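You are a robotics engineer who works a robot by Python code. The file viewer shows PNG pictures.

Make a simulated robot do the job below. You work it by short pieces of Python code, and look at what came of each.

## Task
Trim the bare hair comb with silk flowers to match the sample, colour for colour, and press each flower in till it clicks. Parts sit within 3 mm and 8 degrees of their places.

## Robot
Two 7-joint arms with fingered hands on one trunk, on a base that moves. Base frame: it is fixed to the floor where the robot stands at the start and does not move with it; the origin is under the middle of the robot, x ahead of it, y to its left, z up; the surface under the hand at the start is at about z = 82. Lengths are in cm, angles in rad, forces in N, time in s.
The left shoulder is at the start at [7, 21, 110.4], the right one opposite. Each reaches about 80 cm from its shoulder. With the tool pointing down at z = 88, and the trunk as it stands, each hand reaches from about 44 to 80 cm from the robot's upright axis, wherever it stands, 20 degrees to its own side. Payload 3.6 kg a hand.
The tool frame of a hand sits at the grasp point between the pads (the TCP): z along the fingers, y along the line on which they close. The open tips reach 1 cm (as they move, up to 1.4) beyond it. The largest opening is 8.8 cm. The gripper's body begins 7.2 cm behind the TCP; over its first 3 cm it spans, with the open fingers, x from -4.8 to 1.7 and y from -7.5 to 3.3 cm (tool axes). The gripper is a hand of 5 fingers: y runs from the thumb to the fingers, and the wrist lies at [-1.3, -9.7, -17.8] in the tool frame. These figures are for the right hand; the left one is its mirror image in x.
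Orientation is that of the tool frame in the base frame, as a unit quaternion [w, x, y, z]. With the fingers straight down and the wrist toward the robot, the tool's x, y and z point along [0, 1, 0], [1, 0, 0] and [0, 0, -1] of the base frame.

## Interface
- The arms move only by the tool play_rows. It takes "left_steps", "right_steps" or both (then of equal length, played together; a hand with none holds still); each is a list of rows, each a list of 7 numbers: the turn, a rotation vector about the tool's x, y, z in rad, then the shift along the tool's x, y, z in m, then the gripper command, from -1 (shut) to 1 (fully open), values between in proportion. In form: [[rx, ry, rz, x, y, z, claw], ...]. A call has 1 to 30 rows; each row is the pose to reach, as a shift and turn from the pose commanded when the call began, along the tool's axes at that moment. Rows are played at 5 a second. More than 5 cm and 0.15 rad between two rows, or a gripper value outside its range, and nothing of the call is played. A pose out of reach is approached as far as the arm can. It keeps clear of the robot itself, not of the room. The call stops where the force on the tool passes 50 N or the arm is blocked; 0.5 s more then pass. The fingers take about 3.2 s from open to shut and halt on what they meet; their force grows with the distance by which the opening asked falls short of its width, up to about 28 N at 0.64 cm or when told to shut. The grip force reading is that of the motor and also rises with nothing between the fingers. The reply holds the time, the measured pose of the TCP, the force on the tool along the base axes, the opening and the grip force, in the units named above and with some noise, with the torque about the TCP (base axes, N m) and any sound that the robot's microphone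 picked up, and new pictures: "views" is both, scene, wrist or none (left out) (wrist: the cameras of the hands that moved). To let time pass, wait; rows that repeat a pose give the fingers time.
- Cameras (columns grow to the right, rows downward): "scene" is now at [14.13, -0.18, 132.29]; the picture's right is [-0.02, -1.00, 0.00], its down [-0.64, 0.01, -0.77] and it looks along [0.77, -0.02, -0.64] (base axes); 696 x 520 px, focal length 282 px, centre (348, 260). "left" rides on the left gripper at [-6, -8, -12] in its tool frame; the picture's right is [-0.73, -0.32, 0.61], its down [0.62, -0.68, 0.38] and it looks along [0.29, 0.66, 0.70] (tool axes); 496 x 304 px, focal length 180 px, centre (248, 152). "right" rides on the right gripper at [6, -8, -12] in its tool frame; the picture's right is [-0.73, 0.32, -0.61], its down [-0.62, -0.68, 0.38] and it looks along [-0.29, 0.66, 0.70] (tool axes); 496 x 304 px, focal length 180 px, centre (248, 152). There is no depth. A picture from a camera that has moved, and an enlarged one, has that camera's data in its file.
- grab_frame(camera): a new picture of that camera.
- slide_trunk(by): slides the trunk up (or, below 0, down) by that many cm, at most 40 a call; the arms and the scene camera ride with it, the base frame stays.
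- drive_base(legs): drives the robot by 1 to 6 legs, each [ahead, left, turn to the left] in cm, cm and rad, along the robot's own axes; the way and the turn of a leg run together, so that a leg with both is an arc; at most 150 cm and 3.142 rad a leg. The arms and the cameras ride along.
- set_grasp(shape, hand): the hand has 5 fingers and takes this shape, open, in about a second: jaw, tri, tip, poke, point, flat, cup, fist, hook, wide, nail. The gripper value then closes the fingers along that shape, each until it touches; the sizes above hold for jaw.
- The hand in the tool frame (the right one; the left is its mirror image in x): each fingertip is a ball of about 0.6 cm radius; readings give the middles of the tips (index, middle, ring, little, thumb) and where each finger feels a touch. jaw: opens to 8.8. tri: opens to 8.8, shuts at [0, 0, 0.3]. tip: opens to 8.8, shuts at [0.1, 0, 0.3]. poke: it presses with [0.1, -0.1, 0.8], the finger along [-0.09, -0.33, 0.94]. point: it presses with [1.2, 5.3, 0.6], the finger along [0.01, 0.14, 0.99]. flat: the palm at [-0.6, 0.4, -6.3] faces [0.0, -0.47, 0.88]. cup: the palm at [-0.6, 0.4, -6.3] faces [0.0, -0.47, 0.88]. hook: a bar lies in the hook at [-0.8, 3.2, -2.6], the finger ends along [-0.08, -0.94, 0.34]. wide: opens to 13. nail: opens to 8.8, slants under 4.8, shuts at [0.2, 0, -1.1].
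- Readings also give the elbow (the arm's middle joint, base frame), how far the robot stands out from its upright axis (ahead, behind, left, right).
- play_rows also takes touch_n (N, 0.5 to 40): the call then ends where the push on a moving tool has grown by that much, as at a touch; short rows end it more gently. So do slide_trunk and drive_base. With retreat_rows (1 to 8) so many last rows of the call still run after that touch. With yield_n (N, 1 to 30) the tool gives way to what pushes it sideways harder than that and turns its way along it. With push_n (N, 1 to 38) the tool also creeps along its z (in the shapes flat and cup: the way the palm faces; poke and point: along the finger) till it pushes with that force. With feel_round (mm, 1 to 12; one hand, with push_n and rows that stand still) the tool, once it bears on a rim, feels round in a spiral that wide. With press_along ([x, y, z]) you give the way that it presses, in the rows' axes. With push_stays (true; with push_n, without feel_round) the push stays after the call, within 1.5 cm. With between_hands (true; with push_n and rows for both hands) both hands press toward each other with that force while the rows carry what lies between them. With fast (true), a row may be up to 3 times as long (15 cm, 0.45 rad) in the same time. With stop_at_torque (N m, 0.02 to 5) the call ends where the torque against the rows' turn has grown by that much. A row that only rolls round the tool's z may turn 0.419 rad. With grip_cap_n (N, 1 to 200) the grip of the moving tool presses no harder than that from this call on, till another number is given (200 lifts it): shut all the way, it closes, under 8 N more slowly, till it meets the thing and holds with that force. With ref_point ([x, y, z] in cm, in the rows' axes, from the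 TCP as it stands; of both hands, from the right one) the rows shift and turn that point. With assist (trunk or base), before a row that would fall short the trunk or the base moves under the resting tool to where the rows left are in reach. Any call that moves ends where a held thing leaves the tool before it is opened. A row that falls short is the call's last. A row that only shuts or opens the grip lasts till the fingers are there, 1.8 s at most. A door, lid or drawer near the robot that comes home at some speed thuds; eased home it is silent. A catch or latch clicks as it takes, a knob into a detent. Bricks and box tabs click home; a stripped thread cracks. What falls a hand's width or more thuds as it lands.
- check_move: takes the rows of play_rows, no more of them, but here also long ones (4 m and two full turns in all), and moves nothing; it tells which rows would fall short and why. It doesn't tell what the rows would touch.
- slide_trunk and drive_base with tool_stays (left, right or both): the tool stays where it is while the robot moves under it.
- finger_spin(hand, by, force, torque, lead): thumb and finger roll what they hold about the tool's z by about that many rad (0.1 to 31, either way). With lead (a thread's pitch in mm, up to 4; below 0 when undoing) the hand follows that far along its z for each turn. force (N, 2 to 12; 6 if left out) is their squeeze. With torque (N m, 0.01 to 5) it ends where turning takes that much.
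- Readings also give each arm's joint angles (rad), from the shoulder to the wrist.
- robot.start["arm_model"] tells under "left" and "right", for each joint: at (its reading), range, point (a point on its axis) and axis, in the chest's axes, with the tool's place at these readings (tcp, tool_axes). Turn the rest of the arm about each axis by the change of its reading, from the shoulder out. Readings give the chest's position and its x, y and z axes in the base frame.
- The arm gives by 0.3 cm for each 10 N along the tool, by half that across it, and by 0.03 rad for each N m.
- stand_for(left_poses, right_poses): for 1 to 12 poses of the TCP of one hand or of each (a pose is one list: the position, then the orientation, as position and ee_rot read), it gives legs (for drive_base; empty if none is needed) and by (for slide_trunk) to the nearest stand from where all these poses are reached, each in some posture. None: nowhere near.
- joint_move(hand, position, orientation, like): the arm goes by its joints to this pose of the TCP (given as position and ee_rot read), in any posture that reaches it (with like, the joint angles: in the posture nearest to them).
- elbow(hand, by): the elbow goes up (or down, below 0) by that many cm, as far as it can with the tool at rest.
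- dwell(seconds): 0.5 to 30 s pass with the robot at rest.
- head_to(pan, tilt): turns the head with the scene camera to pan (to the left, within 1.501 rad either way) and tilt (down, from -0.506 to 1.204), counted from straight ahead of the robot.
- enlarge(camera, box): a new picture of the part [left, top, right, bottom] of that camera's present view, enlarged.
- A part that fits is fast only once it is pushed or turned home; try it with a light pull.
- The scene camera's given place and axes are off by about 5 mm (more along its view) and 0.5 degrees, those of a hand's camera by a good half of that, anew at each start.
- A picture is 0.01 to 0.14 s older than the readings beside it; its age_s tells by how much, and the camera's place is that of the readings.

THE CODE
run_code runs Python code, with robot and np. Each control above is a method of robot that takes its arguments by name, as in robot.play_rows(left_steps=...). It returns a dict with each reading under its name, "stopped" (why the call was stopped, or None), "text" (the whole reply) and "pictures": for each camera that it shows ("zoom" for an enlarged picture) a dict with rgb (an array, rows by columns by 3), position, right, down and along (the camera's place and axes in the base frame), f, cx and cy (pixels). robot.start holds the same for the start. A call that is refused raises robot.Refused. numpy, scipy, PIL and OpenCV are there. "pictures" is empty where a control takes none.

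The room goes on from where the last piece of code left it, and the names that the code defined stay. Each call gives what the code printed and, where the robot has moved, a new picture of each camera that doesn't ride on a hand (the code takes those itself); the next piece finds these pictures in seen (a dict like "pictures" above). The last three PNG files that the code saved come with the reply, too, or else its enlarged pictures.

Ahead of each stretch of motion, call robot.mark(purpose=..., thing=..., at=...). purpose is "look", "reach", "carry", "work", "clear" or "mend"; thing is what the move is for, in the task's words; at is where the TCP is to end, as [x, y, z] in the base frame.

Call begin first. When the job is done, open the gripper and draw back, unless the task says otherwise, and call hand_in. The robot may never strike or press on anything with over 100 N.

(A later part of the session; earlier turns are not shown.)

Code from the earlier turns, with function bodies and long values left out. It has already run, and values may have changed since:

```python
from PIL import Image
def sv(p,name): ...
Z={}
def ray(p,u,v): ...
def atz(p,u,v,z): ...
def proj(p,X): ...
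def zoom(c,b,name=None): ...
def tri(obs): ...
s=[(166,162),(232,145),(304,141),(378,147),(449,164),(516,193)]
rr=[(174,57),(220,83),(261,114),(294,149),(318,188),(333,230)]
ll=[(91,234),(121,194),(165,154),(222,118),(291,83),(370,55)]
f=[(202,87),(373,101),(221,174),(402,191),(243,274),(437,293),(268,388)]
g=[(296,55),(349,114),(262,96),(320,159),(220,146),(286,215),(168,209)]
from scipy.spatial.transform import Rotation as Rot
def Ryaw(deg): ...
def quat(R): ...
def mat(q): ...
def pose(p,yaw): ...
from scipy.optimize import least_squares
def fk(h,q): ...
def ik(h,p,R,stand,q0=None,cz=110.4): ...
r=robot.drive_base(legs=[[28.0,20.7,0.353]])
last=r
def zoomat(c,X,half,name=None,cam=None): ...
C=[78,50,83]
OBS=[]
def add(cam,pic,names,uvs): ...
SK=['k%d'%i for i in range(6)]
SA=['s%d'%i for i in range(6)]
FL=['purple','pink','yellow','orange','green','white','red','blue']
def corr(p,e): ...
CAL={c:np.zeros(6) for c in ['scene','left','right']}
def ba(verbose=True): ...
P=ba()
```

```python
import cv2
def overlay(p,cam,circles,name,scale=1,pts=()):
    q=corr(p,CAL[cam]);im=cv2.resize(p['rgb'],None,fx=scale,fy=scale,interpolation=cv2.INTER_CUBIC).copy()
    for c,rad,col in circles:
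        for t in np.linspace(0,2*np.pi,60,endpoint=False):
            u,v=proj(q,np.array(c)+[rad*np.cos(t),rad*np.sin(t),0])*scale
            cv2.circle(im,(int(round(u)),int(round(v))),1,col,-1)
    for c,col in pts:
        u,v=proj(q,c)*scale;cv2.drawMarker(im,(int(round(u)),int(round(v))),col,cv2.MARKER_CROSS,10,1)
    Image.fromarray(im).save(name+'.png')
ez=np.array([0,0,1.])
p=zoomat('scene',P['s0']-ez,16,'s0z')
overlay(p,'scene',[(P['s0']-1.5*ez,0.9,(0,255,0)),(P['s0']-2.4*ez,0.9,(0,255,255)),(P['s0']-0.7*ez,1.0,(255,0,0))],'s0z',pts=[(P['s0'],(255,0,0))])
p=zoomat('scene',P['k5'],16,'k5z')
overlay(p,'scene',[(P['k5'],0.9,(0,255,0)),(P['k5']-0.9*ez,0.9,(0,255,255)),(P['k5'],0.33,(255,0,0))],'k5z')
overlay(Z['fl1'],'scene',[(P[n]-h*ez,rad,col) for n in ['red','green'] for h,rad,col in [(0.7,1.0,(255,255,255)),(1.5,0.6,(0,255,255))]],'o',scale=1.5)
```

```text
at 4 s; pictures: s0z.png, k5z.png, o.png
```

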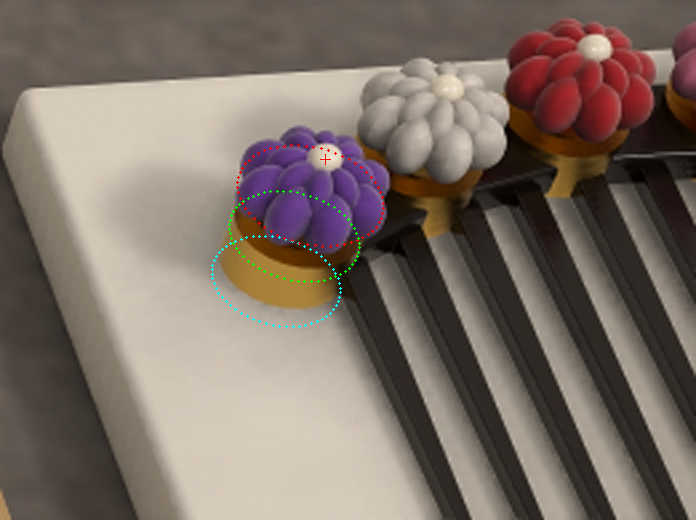

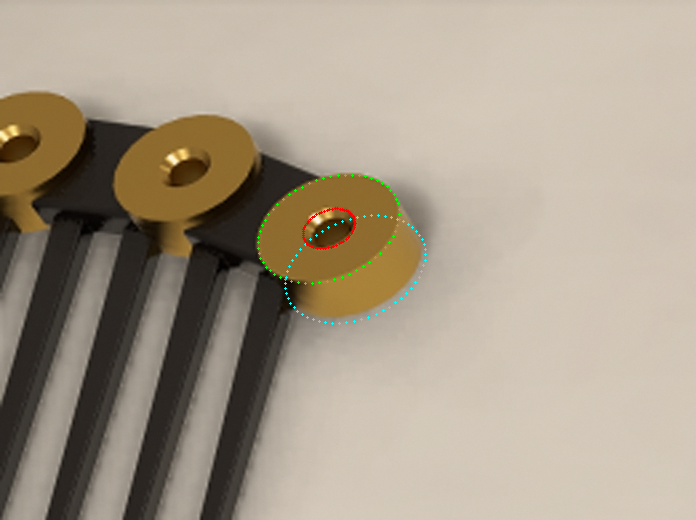

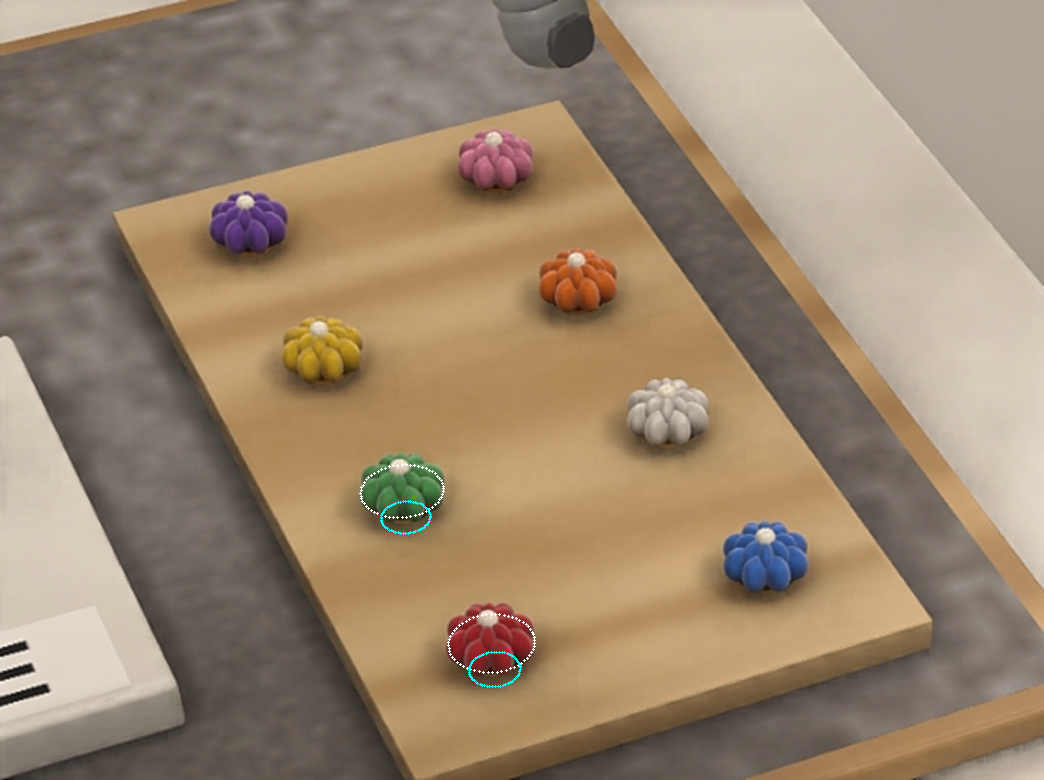

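```python
def rect(p,cam,c,half=1.4,n=240):
    q=corr(p,CAL[cam]);g=np.linspace(half,-half,n)
    X,Y=np.meshgrid(g,g,indexing='ij');Q=np.stack([c[0]+X,c[1]+Y,np.full_like(X,c[2])],-1)-q['position']
    a=Q@q['along'];u=q['cx']+q['f']*(Q@q['right'])/a;v=q['cy']+q['f']*(Q@q['down'])/a
    return cv2.remap(p['rgb'],u.astype('f4'),v.astype('f4'),cv2.INTER_CUBIC)
def spokes(im,yaw,half=1.4):
    n=im.shape[0];im=im.copy()
    for k in range(8):
        t=np.radians(yaw+45*k);pt=lambda r:(int(n/2-r*np.sin(t)*n/2/half),int(n/2-r*np.cos(t)*n/2/half))
        cv2.line(im,pt(0.8),pt(1.3),(0,255,255),1)
    return im
def yawof(a,b): d=a-b; return np.degrees(np.arctan2(d[1],d[0]))-90
print(yawof(P['k0'],P['k5']),yawof(P['s0'],P['s5']),yawof(P['purple'],P['red'])+90)
order=['purple','white','red','pink','yellow','green']
rows=[np.hstack([spokes(rect(Z[pic],cam,P[n]-0.55*ez,n=200),-10) for n in G]) for pic,cam,G in [('rsa','right',SA),('lsa','left',SA),('sa1','scene',SA),('rfl','right',order),('fl1','scene',order)]]
Image.fromarray(np.vstack(rows)).save('o.png')
```

```text
-10.055326303449618 -10.2416417351686 -10.1231000198255
at 4 s; pictures: o.png
```

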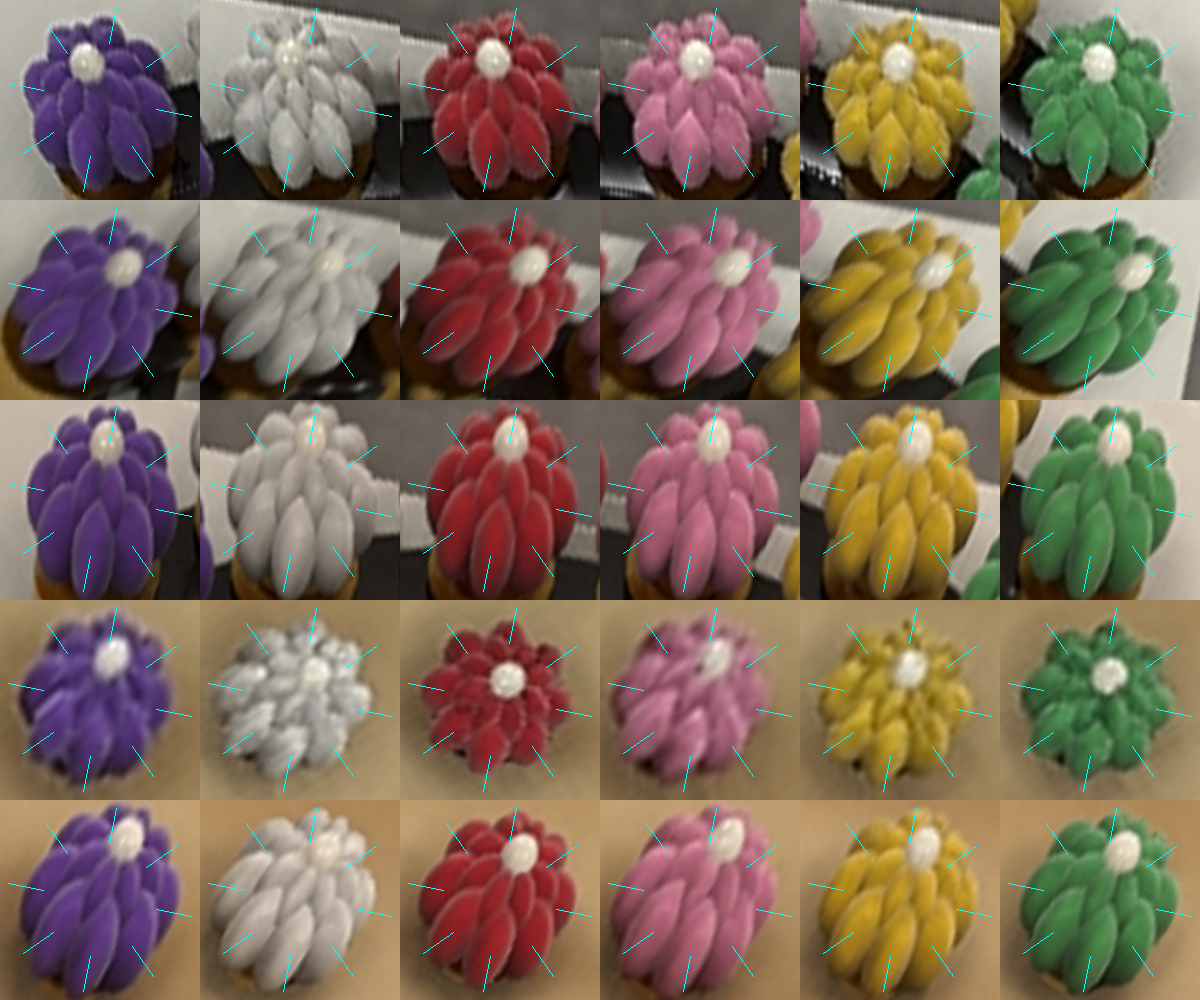

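```python
from scipy.interpolate import CubicSpline, PchipInterpolator
def cur(): return np.array(last['right_position'],float),mat(last['right_ee_rot'])
def yaw_of(R): return np.degrees(np.arctan2(R[1,1],R[0,1]))
def claw(gap): return float(np.clip(2*gap/8.8-1,-1,1))
G={'c':1.0}
def rows_from(ps,Rs,cs):
    p0,Rc=cur()
    return [[float(x) for x in np.r_[Rot.from_matrix(Rc.T@R).as_rotvec(),Rc.T@(np.array(p)-p0)/100,c]] for p,R,c in zip(ps,Rs,cs)]
def bez(cp,t):
    from math import comb
    n=len(cp)-1;return sum(comb(n,i)*((1-t)**(n-i)*t**i)[:,None]*np.array(cp[i],float) for i in range(n+1))
def plan(cps,yaw,c=None,vmax=4.4,n=None,nmin=3,curve=None):
    p0,Rc=cur();t=np.linspace(0,1,400);pts=bez([p0]+list(cps),t) if curve is None else curve
    L=np.r_[0,np.cumsum(np.linalg.norm(np.diff(pts,axis=0),axis=1))]+1e-9*np.arange(len(pts))
    R1=Ryaw(yaw) if np.isscalar(yaw) else yaw
    rv=Rot.from_matrix(Rc.T@R1).as_rotvec()
    def prof(n):
        k=np.arange(n)+0.5;a=min(4,n/2);v=np.minimum(1,np.minimum(k,n-k)/a);return np.cumsum(v)/v.sum()
    if n is None:
        n=nmin
        while n<30 and (np.diff(np.r_[0,prof(n)]).max()*L[-1]>vmax or np.diff(np.r_[0,prof(n)]).max()*np.linalg.norm(rv)>0.12): n+=1
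    s_=prof(n);c=G['c'] if c is None else c
    ps=np.array([np.interp(s_*L[-1],L,pts[:,i]) for i in range(3)]).T
    return rows_from(ps,[Rc@Rot.from_rotvec(rv*x).as_matrix() for x in s_],[G['c']+(c-G['c'])*min(1,(i+1)/(0.8*n)) for i in range(n)])
def show(r):
    R=mat(r['right_ee_rot'])
    print('t',r['time'],'stop:',r['stopped'],'pos',r['right_position'],'yaw %.1f'%yaw_of(R),'tilt',np.degrees(R[:2,2]),'F',r['right_wrist_force'],'gap',r['right_finger_gap'],'grip',r['right_grasp_force'])
    known=('time','left_','right_position','right_ee','right_wrist_force:','right_finger_gap','right_grasp','right_shape','trunk','robot x','stands','chest','head','right_elbow')
    for l in r['text'].split('\n'):
        if not l.startswith(known): print('   ',l)
def play(rows,**k):
    global last
    r=robot.play_rows(right_steps=rows,**k);last=r;G['c']=rows[-1][6];show(r);return r
stand=(24.05,25.1,19.6)
for n,k,y in zip(order,SK,[15,10,5,-5,-15,-25]):
    print(n)
    for p,yy in [(P[k]+[0,0,1.5],y),(P[n],y),(P[n],y-45)]:
        q,e,pts=ik('right',p,Ryaw(yy),stand);print('  ',yy,q,round(e,2),pts[3])
rows=plan([[83,-10,103],P['purple']+[0,0,7]],-30,claw(3.8));print(len(rows))
print(robot.check_move(right_steps=rows)['text'])
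for i in range(3):
    r=robot.grab_frame(camera='right');print(r['pictures']['right']['position'],list(r.keys()))
```

```text
purple
   15 [ 1.5  -0.14 -1.8   0.89  1.02 -1.13  1.33] 0.0 [ 63.39  24.47 107.82]
   15 [ 1.56  1.9  -1.83  1.24  2.13 -0.82 -0.82] 0.0 [ 41.05 -22.98 109.75]
   -30 [ 0.63  1.97 -1.31  1.58  1.35 -0.43  0.89] 0.0 [ 42.87 -21.64 118.51]
white
   10 [ 1.55 -0.09 -1.88  0.97  1.07 -1.15  1.44] 0.0 [ 64.31  23.14 108.97]
   10 [ 1.62  2.25 -1.82  1.39  2.09 -0.9  -0.92] 0.0 [ 30.28 -22.22 108.9 ]
   -35 [ 0.52  2.23 -1.62  1.74  1.07 -0.05  1.29] 0.0 [ 38.64 -19.67 124.67]
red
   5 [ 1.61 -0.05 -1.97  1.07  1.12 -1.17  1.58] 0.0 [ 65.11  21.75 110.54]
   5 [ 1.29  2.47 -1.82  1.88  2.11 -0.53 -0.7 ] 0.01 [ 24.57 -19.7  115.85]
   -40 [ 0.72  2.4  -1.71  2.15  0.49 -0.38  1.82] 0.01 [ 32.12 -18.55 125.67]
pink
   -5 [ 1.69 -0.05 -2.09  1.14  1.22 -1.21  1.79] 0.0 [ 65.08  21.63 112.66]
   -5 [ 1.59  1.9  -1.86  1.1   2.02 -0.75 -0.56] 0.0 [ 41.   -22.98 109.42]
   -50 [ 0.54  1.93 -1.28  1.39  1.38 -0.53  1.1 ] 0.0 [ 44.41 -21.51 117.82]
yellow
   -15 [ 1.77 -0.07 -2.2   1.21  1.35 -1.25  1.98] 0.01 [ 64.69  21.91 114.71]
   -15 [ 0.93  2.12 -1.59  1.72  1.67 -0.34  0.26] 0.0 [ 36.64 -22.06 118.55]
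   -60 [ 0.59  2.07 -1.31  1.85  0.99 -0.77  1.75] 0.0 [ 41.31 -21.04 121.09]
green
   -25 [ 1.83 -0.1  -2.28  1.27  1.48 -1.29  2.16] 0.01 [ 63.98  22.56 116.53]
   -25 [ 0.65  2.27 -1.59  1.95  0.84 -0.17  1.33] 0.0 [ 36.01 -19.78 124.37]
   -70 [ 0.62  2.19 -1.41  2.04  0.91 -0.85  2.  ] 0.0 [ 38.61 -20.4  123.16]
17
right hand would fall short: row 8, 9, 10, 11, 12 (row 8: joint 3, 6 at its end (1 is at the shoulder); short by 3.9 cm and 0.07 rad; another posture of the arm reaches the last pose; with assist the robot looks for a place from which the rows are in reach)
right fingertips at the last pose, as now bent (base frame): [[80.4, -33.1, 92.1], [79.8, -34.4, 92.0], [79.1, -35.6, 92.3], [78.3, -36.6, 93.9], [71.6, -28.6, 92.2]]
[ 72.25  22.59 118.31] ['stopped', 'text', 'taken', 'pictures']
[ 72.25  22.59 118.31] ['stopped', 'text', 'taken', 'pictures']
[ 72.25  22.59 118.31] ['stopped', 'text', 'taken', 'pictures']
at 4 s; pictures: scene
```

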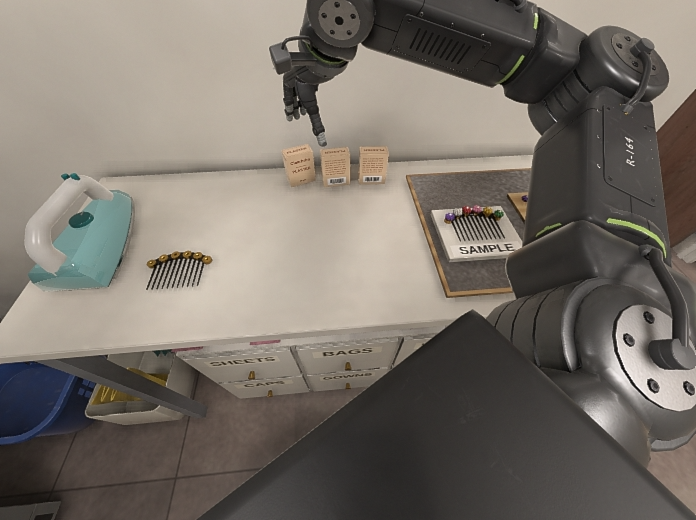

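```python
for cps,y in [([[84,8,91],[84,-15,92]],-30),([[84,8,91],[84,-15,92]],15),([[80,8,91],[80,-15,92]],-30),([[88,8,95],[90,-15,92]],-30),([[88,8,95],[90,-15,92]],15),([[83,-10,103]],15),([[83,-10,96]],-30)]:
    rows=plan(cps+[P['purple']+[0,0,6]],y,claw(3.8));print(cps,y,len(rows))
    print('   ',robot.check_move(right_steps=rows)['text'].split('\n')[0])
```

```text
[[84, 8, 91], [84, -15, 92]] -30 17
    every row is in reach
[[84, 8, 91], [84, -15, 92]] 15 17
    every row is in reach
[[80, 8, 91], [80, -15, 92]] -30 17
    every row is in reach
[[88, 8, 95], [90, -15, 92]] -30 17
    every row is in reach
[[88, 8, 95], [90, -15, 92]] 15 17
    every row is in reach
[[83, -10, 103]] 15 17
    every row is in reach
[[83, -10, 96]] -30 17
    every row is in reach
at 4 s; pictures: scene
```

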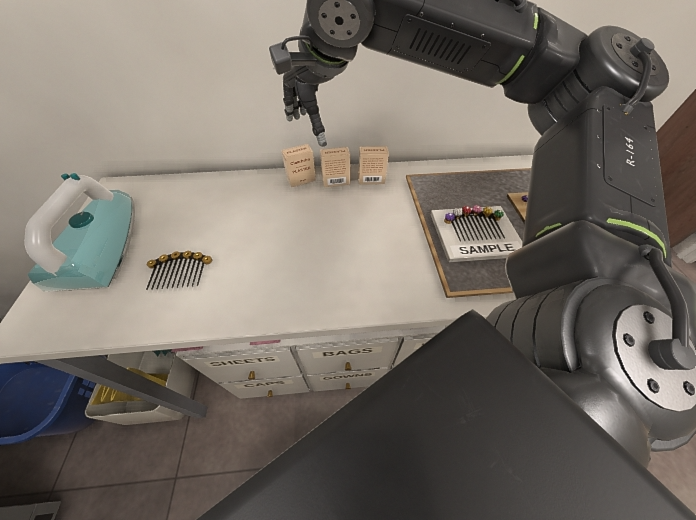

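```python
tgt=P['purple']+[0,0,4]
robot.mark(purpose='reach',thing='purple silk flower',at=[float(x) for x in tgt])
last=robot.set_grasp(shape='tri',hand='right');show(last)
rows=plan([[84,0,96],[80,-28,95],tgt],10,claw(3.6))
chk=robot.check_move(right_steps=rows)['text'];print(chk)
if 'every row is in reach' in chk:
    r=play(rows,views='wrist')
    cam=r['pictures']['right'];Image.fromarray(cam['rgb']).resize((992,608),Image.LANCZOS).save('w.png')
    p=zoomat('right',P['purple'],42,'pu1',cam)
    overlay(p,'right',[(P['purple']-0.7*ez,1.0,(255,0,0))],'pu1',scale=2,pts=[(P['purple'],(255,0,0))])
```

```text
t 5.3 stop: None pos [81.72, 19.66, 106.22] yaw 19.5 tilt [-0.16 -0.03] F [0.3, -0.2, 0.8] gap 8.64 grip 0.0
    right_wrist_torque: [0.0, 0.01, 0.03]
    right_fingertips: [[0.7, 4.89, 0.2], [-0.69, 5.01, 0.36], [-2.01, -0.62, -4.28], [-3.15, -0.76, -4.87], [0.01, -4.98, 0.07]]
    right_joint angles: [1.918, 1.066, -1.538, 1.955, 1.349, -1.414, 0.902]
every row is in reach
right fingertips at the last pose, as now bent (base frame): [[80.6, -29.6, 89.1], [80.9, -30.9, 89.0], [75.6, -33.3, 93.7], [75.7, -34.3, 94.1], [70.9, -32.0, 89.2]]
t 10.0 stop: None pos [75.87, -31.17, 89.46] yaw 10.1 tilt [-0.16 -0.01] F [-0.2, 0.5, -0.2] gap 3.62 grip 0.1
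    right_wrist_torque: [-0.06, -0.06, 0.03]
    right_fingertips: [[0.69, 2.4, 0.45], [-0.72, 2.4, 0.29], [-2.12, -0.67, -4.7], [-3.01, -0.69, -5.22], [0.0, -2.54, 0.19]]
    right_joint angles: [2.042, 1.991, -1.862, 1.33, 1.67, -1.098, -0.543]
    right joints allow a turn about the tool's z of: [1.396, -0.524]
at 10 s; pictures: scene, w.png, pu1.png
```

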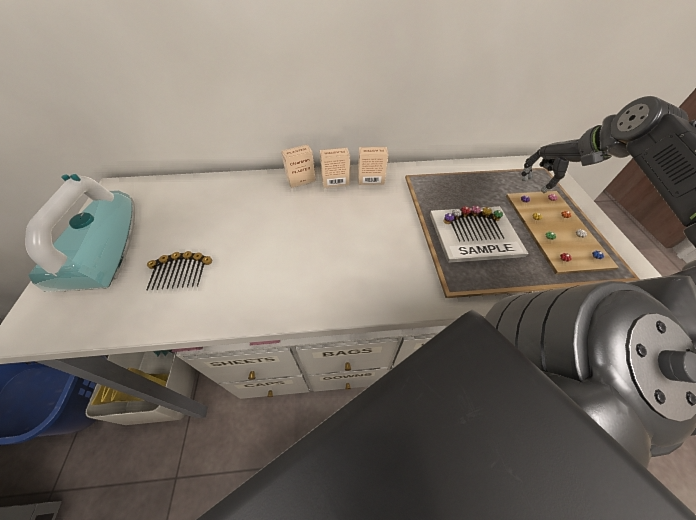

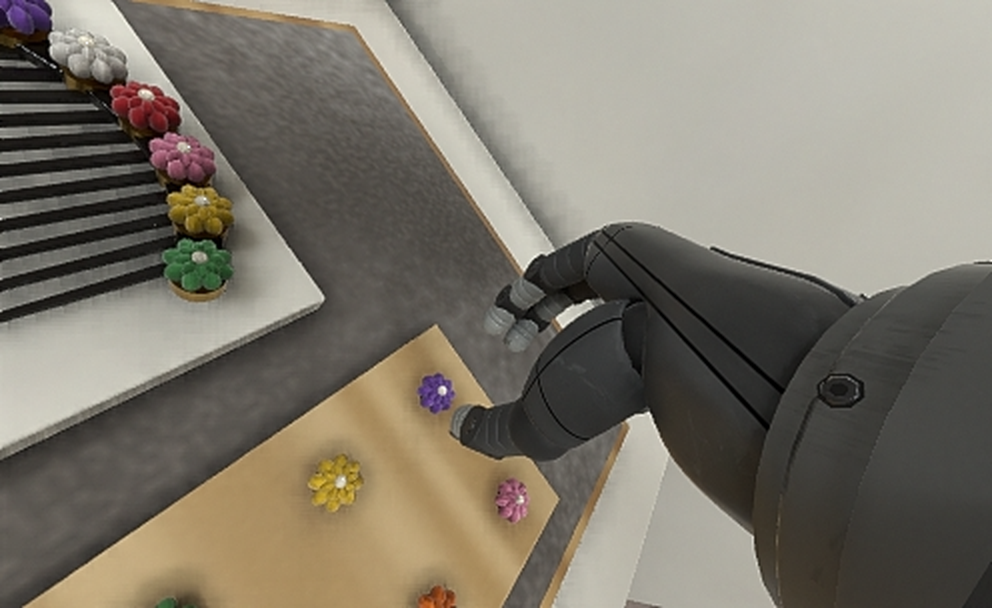

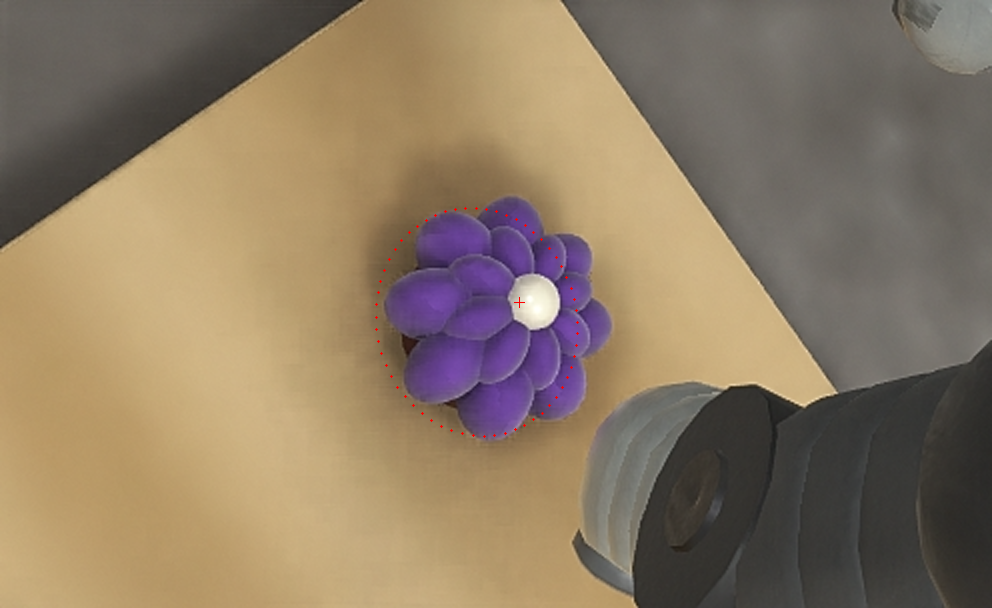

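```python
def pearl(p,cam,X,rad=0.22):
    q=corr(p,CAL[cam]);u,v=proj(q,X);rp=rad*q['f']/((X-q['position'])@q['along'])
    im=cv2.GaussianBlur(p['rgb'],(0,0),0.8).astype(float);mx=im.max(2);mn=im.min(2)
    m=((mx-mn)/(mx+1)<0.25)&(mn>110)&(im[...,1]>=im[...,2]-6)
    m=cv2.morphologyEx(m.astype('u1'),cv2.MORPH_OPEN,np.ones((3,3),'u1'))
    n,lab,st,ce=cv2.connectedComponentsWithStats(m);best=None
    for i in range(1,n):
        a=st[i,4]/(np.pi*rp**2);d=np.hypot(ce[i][0]-u,ce[i][1]-v)/rp
        if 0.5<a<2.5 and d<3 and (best is None or d<best[0]): best=(d,ce[i]+0.5,a)
    return best
cnt=[0]
def survey(cam,names,half=30):
    fr=robot.grab_frame(camera=cam)['pictures'][cam];H,Wd=fr['rgb'].shape[:2];tiles=[];cnt[0]+=1
    for n in names:
        u,v=proj(fr,P[n])
        if not(3<u<Wd-3 and 3<v<H-3): continue
        p=zoomat(cam,P[n],half,None,fr);b=pearl(p,cam,P[n])
        if b is None: print(n,'none');continue
        key='%s%d_%s'%(cam[0],cnt[0],n);Z[key]=p;add(cam,key,[n],[b[1]]);print(n,b)
        im=p['rgb'].copy();cv2.drawMarker(im,tuple(int(x) for x in b[1]),(255,0,0),cv2.MARKER_CROSS,8,1)
        tiles.append(cv2.getRectSubPix(im,(160,160),tuple(float(x) for x in b[1])))
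    return tiles
t=survey('right',['purple','yellow','pink','s2','s3','s4','s5'])
t2=survey('scene',['purple','yellow','pink','green','red','blue','orange','s0','s2','s4','s5'])
Image.fromarray(np.hstack(t)).save('a.png');Image.fromarray(np.hstack(t2)).save('b.png')
P=ba()
p0,Rc=cur()
p=zoomat('right',p0,60)
overlay(p,'right',[],'c',scale=2,pts=[(p0+Rc@np.array(t),(255,0,0)) for t in last['right_fingertips']]+[(p0,(0,255,0))])
```

```text
purple (np.float64(0.6154018101409485), array([275.18, 150.33]), np.float64(0.9730543526057069))
yellow (np.float64(0.44188494548132873), array([276.73, 155.28]), np.float64(1.0897044846513606))
pink (np.float64(0.5522607746004586), array([265.51, 147.07]), np.float64(1.12449170676987))
s2 (np.float64(1.1164135471691052), array([289.58, 167.06]), np.float64(1.2107019586863212))
s3 (np.float64(1.0719149786610176), array([290.4 , 166.27]), np.float64(1.313256353110458))
s4 (np.float64(0.8508526536739807), array([281.66, 158.62]), np.float64(1.0344102839998348))
s5 (np.float64(0.7543031392689183), array([287.56, 155.94]), np.float64(1.188871928214622))
purple (np.float64(0.4264233739003924), array([311.07, 219.36]), np.float64(0.9038813043103731))
yellow (np.float64(0.5135345331819514), array([314.67, 222.46]), np.float64(0.6191262119684746))
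pink (np.float64(0.30100765708583577), array([307.88, 222.47]), np.float64(0.9408436365884654))
green (np.float64(0.41458346285707787), array([308.91, 215.28]), np.float64(1.0487651612612339))
red (np.float64(0.3114963301753044), array([301.87, 212.16]), np.float64(0.8215831775155291))
blue (np.float64(0.29560134191136805), array([295.31, 208.03]), np.float64(1.0378506704011077))
orange (np.float64(0.4820612288967522), array([304.59, 224.14]), np.float64(0.641965507295483))
s0 (np.float64(0.112186375308967), array([313.2 , 225.35]), np.float64(0.874709296958397))
s2 (np.float64(0.2578560290716275), array([312.1 , 220.89]), np.float64(0.735036869519284))
s4 (np.float64(0.2847252029875117), array([318.41, 227.53]), np.float64(0.636128559262782))
s5 (np.float64(0.201574881696466), array([308.82, 222.99]), np.float64(0.8622148476871463))
scene [ 0.02  0.39 -0.35] [-0.16  0.31  0.33]
left [-0.04 -0.07 -0.11] [ 0.1   0.02 -0.05]
right [-0.21 -0.03 -0.15] [0.01 0.05 0.13]
blue [ 57.   -34.74  85.15]
green [ 64.16 -28.89  85.15]
k0 [80.82 55.61 82.65]
k1 [81.65 53.31 82.65]
k2 [81.86 50.88 82.65]
k3 [81.41 48.46 82.65]
k4 [80.39 46.25 82.65]
k5 [78.82 44.35 82.65]
orange [ 68.82 -36.9   85.15]
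pink [ 74.76 -38.02  85.15]
purple [ 76.   -31.05  85.15]
red [ 58.22 -27.83  85.15]
s0 [74.14 -9.13 86.43]
s1 [ 74.92 -11.42  86.43]
s2 [ 75.15 -13.88  86.42]
s3 [ 74.72 -16.28  86.42]
s4 [ 73.69 -18.49  86.43]
s5 [ 72.12 -20.38  86.43]
white [ 62.9  -35.87  85.15]
yellow [ 70.08 -29.99  85.15]
{'bare': 0.028, 'sc2': 0.016, 'lc2': 0.013, 'rc2': 0.017, 'sample': 0.032, 'rsa': 0.04, 'lsa': 0.021, 'sa1': 0.042, 'fl': 0.041, 'rfl': 0.037, 'fl1': 0.041, 'r1_purple': 0.015, 'r1_yellow': 0.005, 'r1_pink': 0.017, 'r1_s2': 0.019, 'r1_s3': 0.024, 'r1_s4': 0.005, 'r1_s5': 0.011, 's2_purple': 0.021, 's2_yellow': 0.039, 's2_pink': 0.003, 's2_green': 0.027, 's2_red': 0.034, 's2_blue': 0.012, 's2_orange': 0.027, 's2_s0': 0.023, 's2_s2': 0.031, 's2_s4': 0.047, 's2_s5': 0.028}
at 10 s; pictures: a.png, b.png, c.png
```

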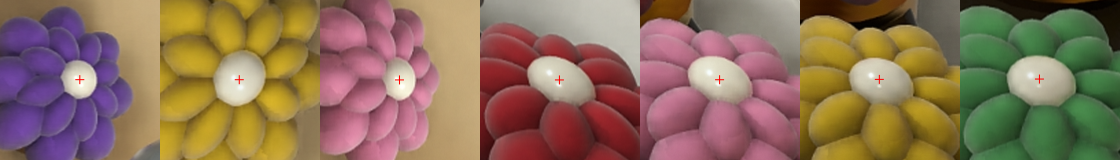

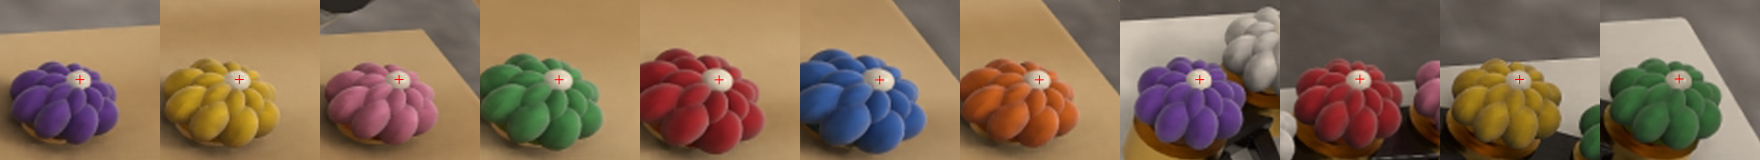

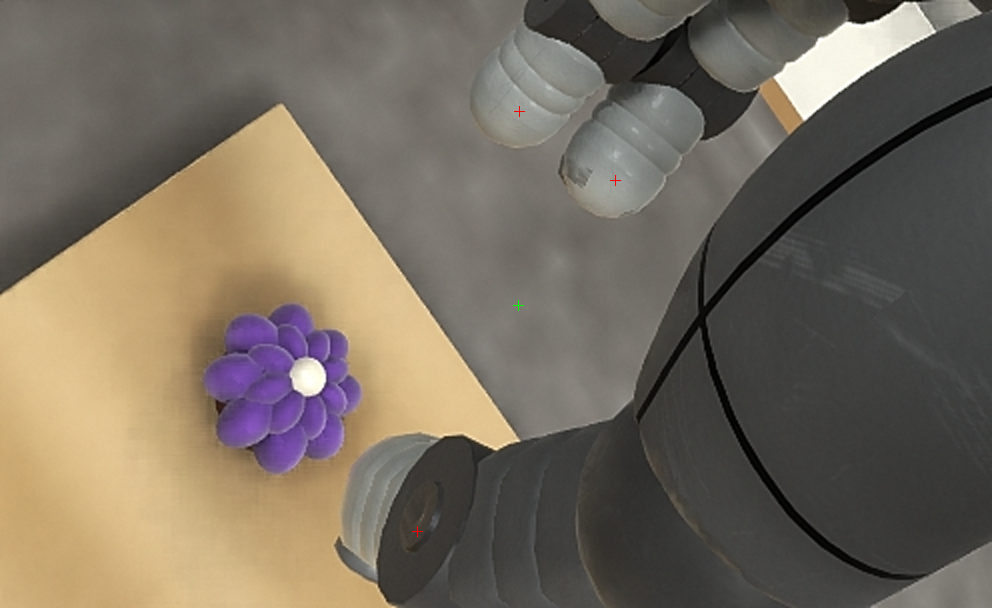

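```python
print(tri([(corr(p,CAL['right']),141,51.5),(corr(Z['fl'],CAL['scene']),118,65),(corr(Z['fl1'],CAL['scene']),76,142),(corr(Z['rfl'],CAL['right']),281,19)]))
p=zoomat('scene',P['red'],14)
overlay(p,'scene',[(P['red']-1.1*ez,0.8,(0,255,0)),(P['red']-0.55*ez,1.0,(0,255,255))],'a')
p=zoomat('scene',P['purple']+3*ez,30,'b')
p=zoomat('right',P['s5']-ez,42,'c')
overlay(p,'right',[(P['s5']-1.1*ez,0.9,(0,255,0)),(P['s5']-2.0*ez,0.9,(255,0,0)),(P['s5']-0.55*ez,1.0,(0,255,255))],'c',scale=2)
```

```text
(array([ 79.56, -28.7 ,  83.74]), array([0.02, 0.02, 0.03, 0.02]))
at 10 s; pictures: a.png, b.png, c.png
```

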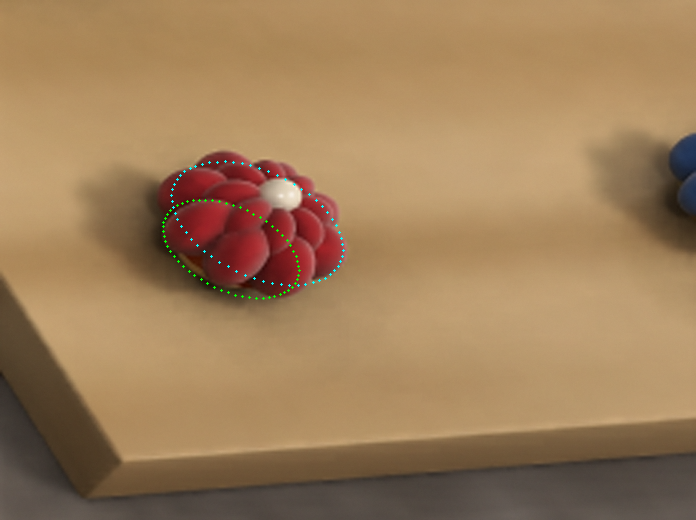

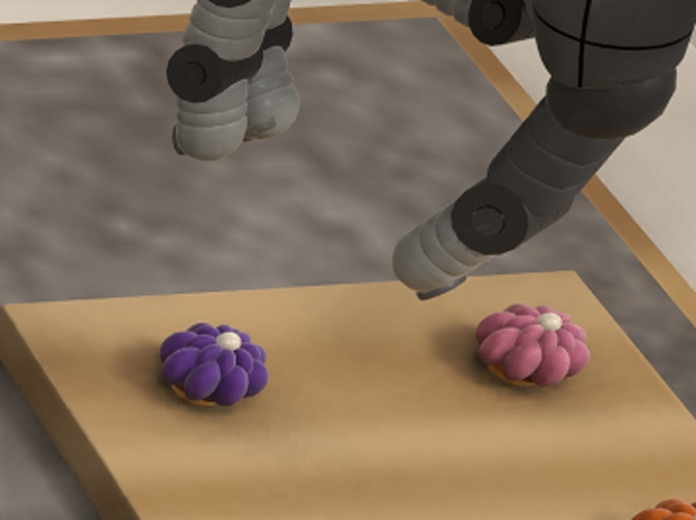

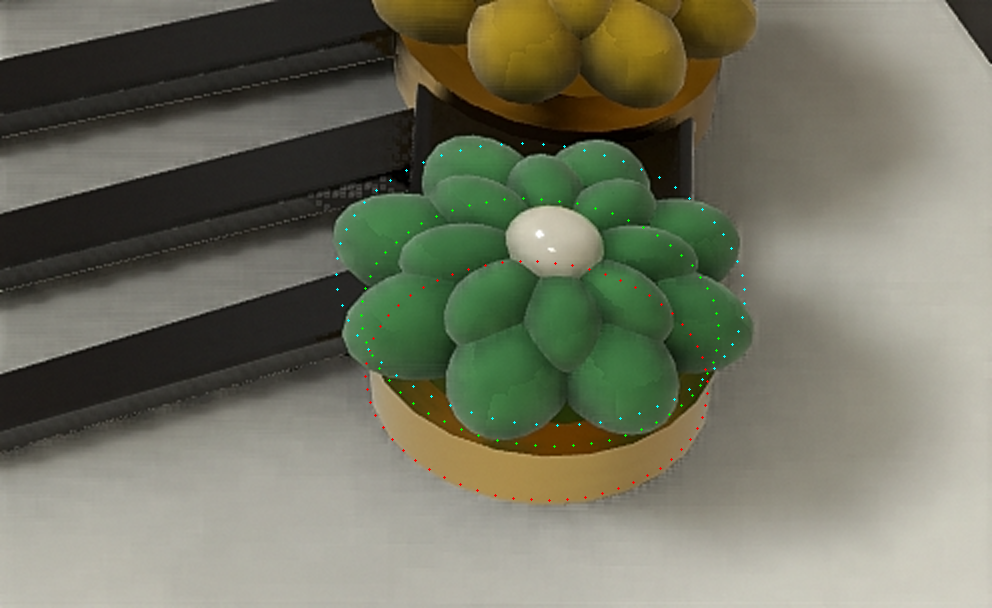

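```python
tgt=P['purple']+[0,0,-0.28]
robot.mark(purpose='reach',thing='purple silk flower',at=[float(x) for x in tgt])
r=play(plan([tgt+2*ez,tgt],10,claw(3.0),n=7),touch_n=3)
def views(X,h1=42,h2=30):
    a=zoomat('right',X,h1);b=zoomat('scene',X,h2);Z['a']=a;Z['b']=b
    p0,Rc=cur()
    overlay(a,'right',[],'a',scale=2,pts=[(np.array(X),(255,0,0))]);sv(b,'b.png')
    return a,b
a,b=views(P['purple'])
```

```text
t 12.8 stop: stopped in row 7 (right hand): the force on the tool changed by as much as was asked; the commanded pose now lies on the row's line, as far along as the tool got pos [76.01, -31.04, 85.01] yaw 9.7 tilt [ 0.18 -0.15] F [0.4, 0.6, 0.2] gap 2.97 grip 0.0
    right_wrist_torque: [0.0, 0.05, 0.03]
    right_fingertips: [[0.7, 2.13, 0.37], [-0.76, 2.05, 0.34], [-2.12, -0.67, -4.7], [-3.01, -0.69, -5.22], [-0.05, -2.2, 0.28]]
    right_touch: [-, -, -, -, [0.34, -2.45, 0.87]]
    right_joint angles: [2.059, 1.997, -2.016, 1.306, 1.719, -0.958, -0.586]
    right joints allow a turn about the tool's z of: [1.571, -0.698]
    stopped in row 7 (right hand): the force on the tool changed by as much as was asked; the commanded pose now lies on the row's line, as far along as the tool got
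at 13 s; pictures: scene, a.png, b.png
```

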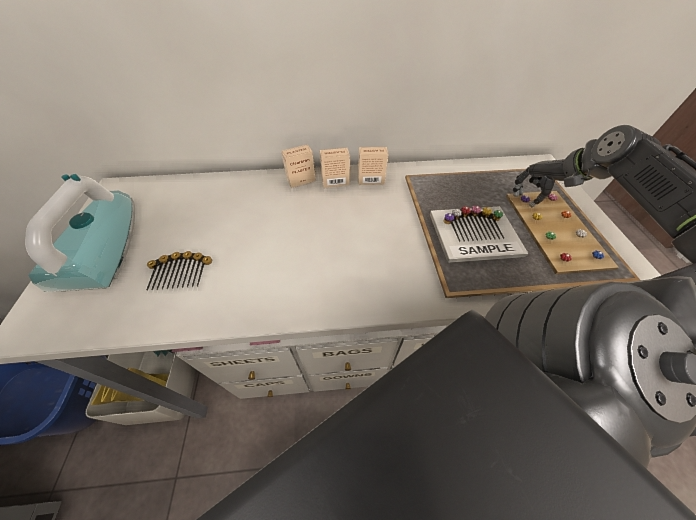

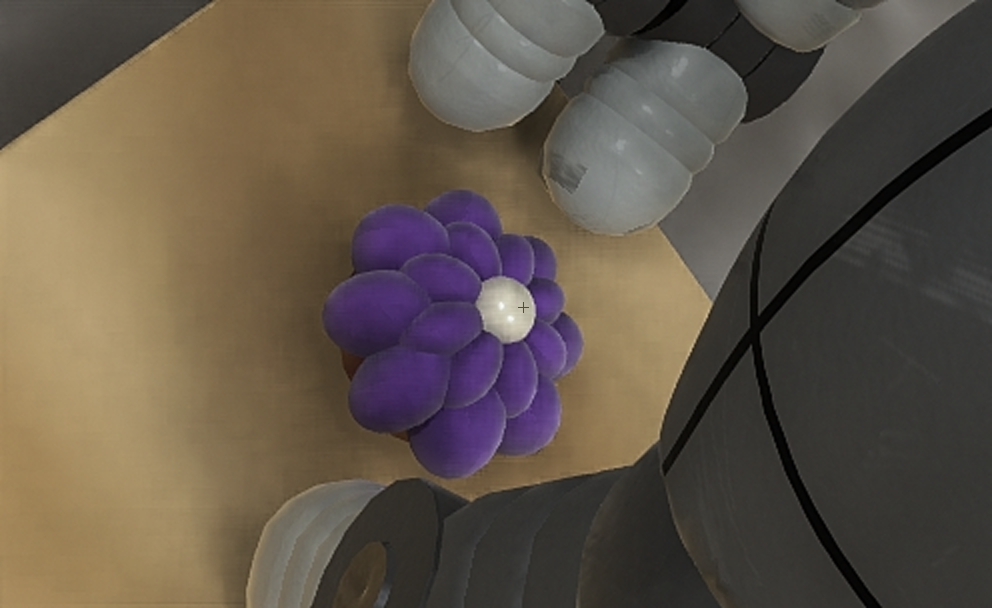

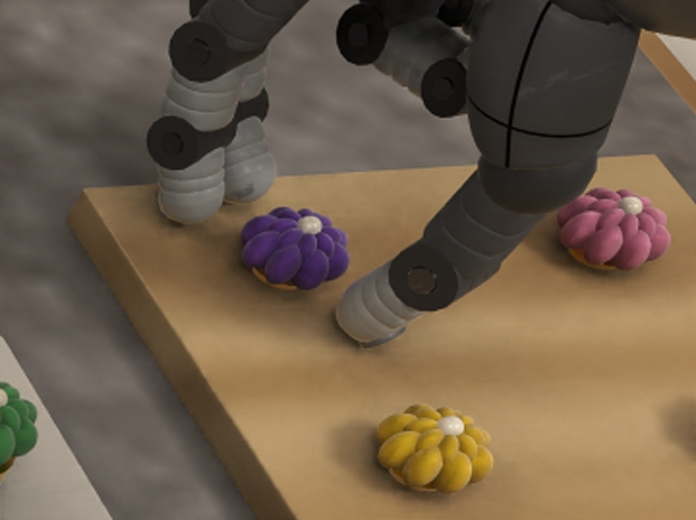

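```python
p0,Rc=cur()
A=corr(a,CAL['right']);B=corr(b,CAL['scene'])
X,e=tri([(A,253,155),(B,309,224)]);print(X,e,Rc.T@(X-p0))
for t in last['right_fingertips']: print(t,proj(B,p0+Rc@t),2*proj(A,p0+Rc@t))
print(proj(B,P['purple']))
o,d=ray(A,253,155)
for z in [85.15,85.0,84.9]: print(Rc.T@(atz(A,253,155,z)-p0))
```

```text
[ 75.88 -30.93  85.23] [0.06 0.06] [ 0.13 -0.11 -0.22]
[0.7, 2.13, 0.37] [195.35 192.25] [504.5   56.47]
[-0.76, 2.05, 0.34] [250.19 174.3 ] [634.38 170.68]
[-2.12, -0.67, -4.7] [529.97  36.44] [1229.77  399.91]
[-3.01, -0.69, -5.22] [578.25   3.34] [1402.66  468.07]
[-0.05, -2.2, 0.28] [381.42 304.11] [386.01 587.66]
[309.32 224.99]
[ 0.11 -0.13 -0.14]
[ 0.03 -0.03  0.01]
[-0.02  0.04  0.11]
at 13 s; pictures: none, as the robot has not moved
```

```python
robot.mark(purpose='reach',thing='purple silk flower',at=[float(x) for x in p0])
r=play([[0,0,0,0,0,0,claw(0.8)]],grip_cap_n=12)
a,b=views(P['purple'])
```

```text
t 14.2 stop: None pos [76.0, -31.04, 84.99] yaw 9.7 tilt [ 0.18 -0.15] F [0.5, -0.4, 0.5] gap 1.49 grip 8.6
    right_mean force: [-0.78, 0.03, 1.12]
    right_wrist_torque: [0.01, 0.03, -0.01]
    right_fingertips: [[0.71, 1.27, 0.38], [-0.68, 1.35, 0.28], [-2.12, -0.53, -5.08], [-3.02, -0.69, -5.54], [-0.04, -1.38, 0.16]]
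    right_touch: [[0.48, 1.03, 0.31], [-0.49, 0.95, 0.3], -, -, [0.08, -0.98, 0.34]]
    right_joint angles: [2.061, 1.997, -2.016, 1.306, 1.719, -0.956, -0.586]
    right joints allow a turn about the tool's z of: [1.571, -0.698]
at 14 s; pictures: scene, a.png, b.png
```

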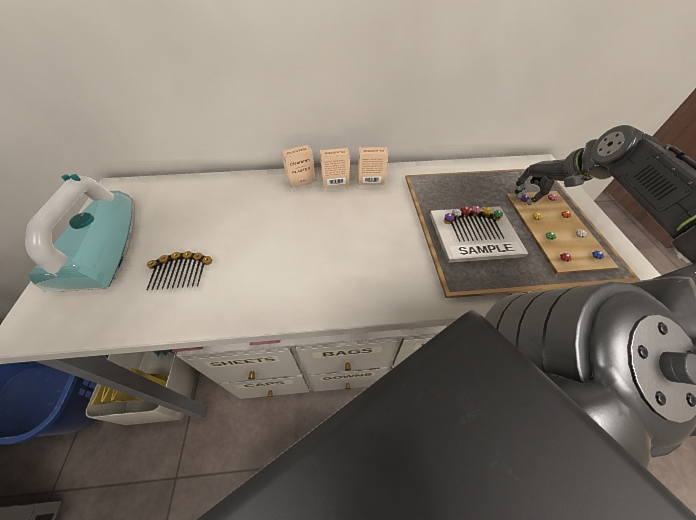

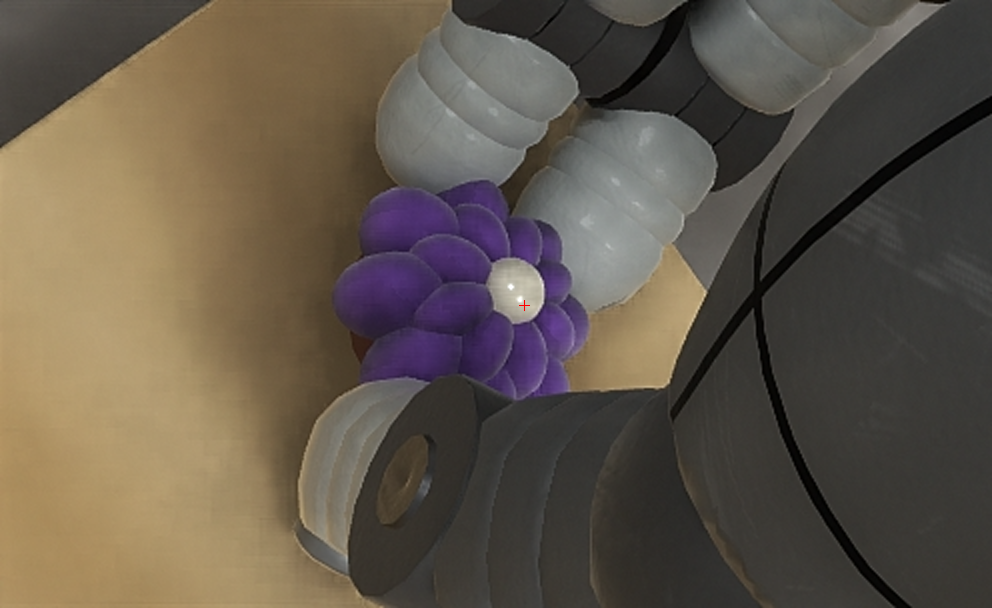

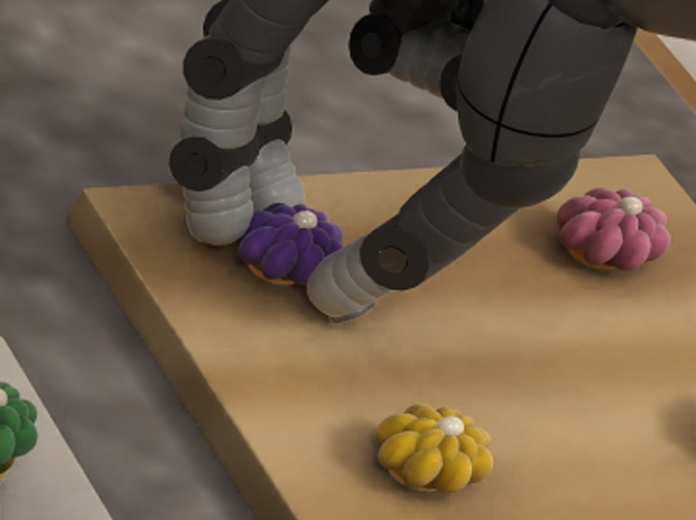

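```python
p0,Rc=cur();tgt=p0+4.5*ez
robot.mark(purpose='carry',thing='purple silk flower',at=[float(x) for x in tgt])
r=play(rows_from([p0+h*ez for h in [0.2,0.6,1.2,2.1,3.2,4.1,4.5]],[Rc]*7,[G['c']]*7))
p0,Rc=cur()
a,b=views(p0,h2=20)
zoomat('left',p0,20,'c');
```

```text
t 16.3 stop: None pos [75.85, -31.02, 89.48] yaw 9.7 tilt [ 0.18 -0.15] F [0.1, -0.7, 0.7] gap 1.49 grip 8.4
    right_wrist_torque: [0.04, 0.02, -0.03]
    right_fingertips: [[0.71, 1.27, 0.38], [-0.68, 1.35, 0.28], [-2.11, -0.41, -5.49], [-3.12, -0.57, -5.89], [-0.04, -1.38, 0.16]]
    right_touch: [[0.49, 0.97, 0.31], [-0.57, 1.02, 0.29], -, -, [-0.05, -0.96, 0.21]]
    right_joint angles: [2.007, 1.995, -1.848, 1.346, 1.681, -1.072, -0.527]
    right joints allow a turn about the tool's z of: [1.396, -0.698]
at 16 s; pictures: scene, a.png, b.png, c.png
```

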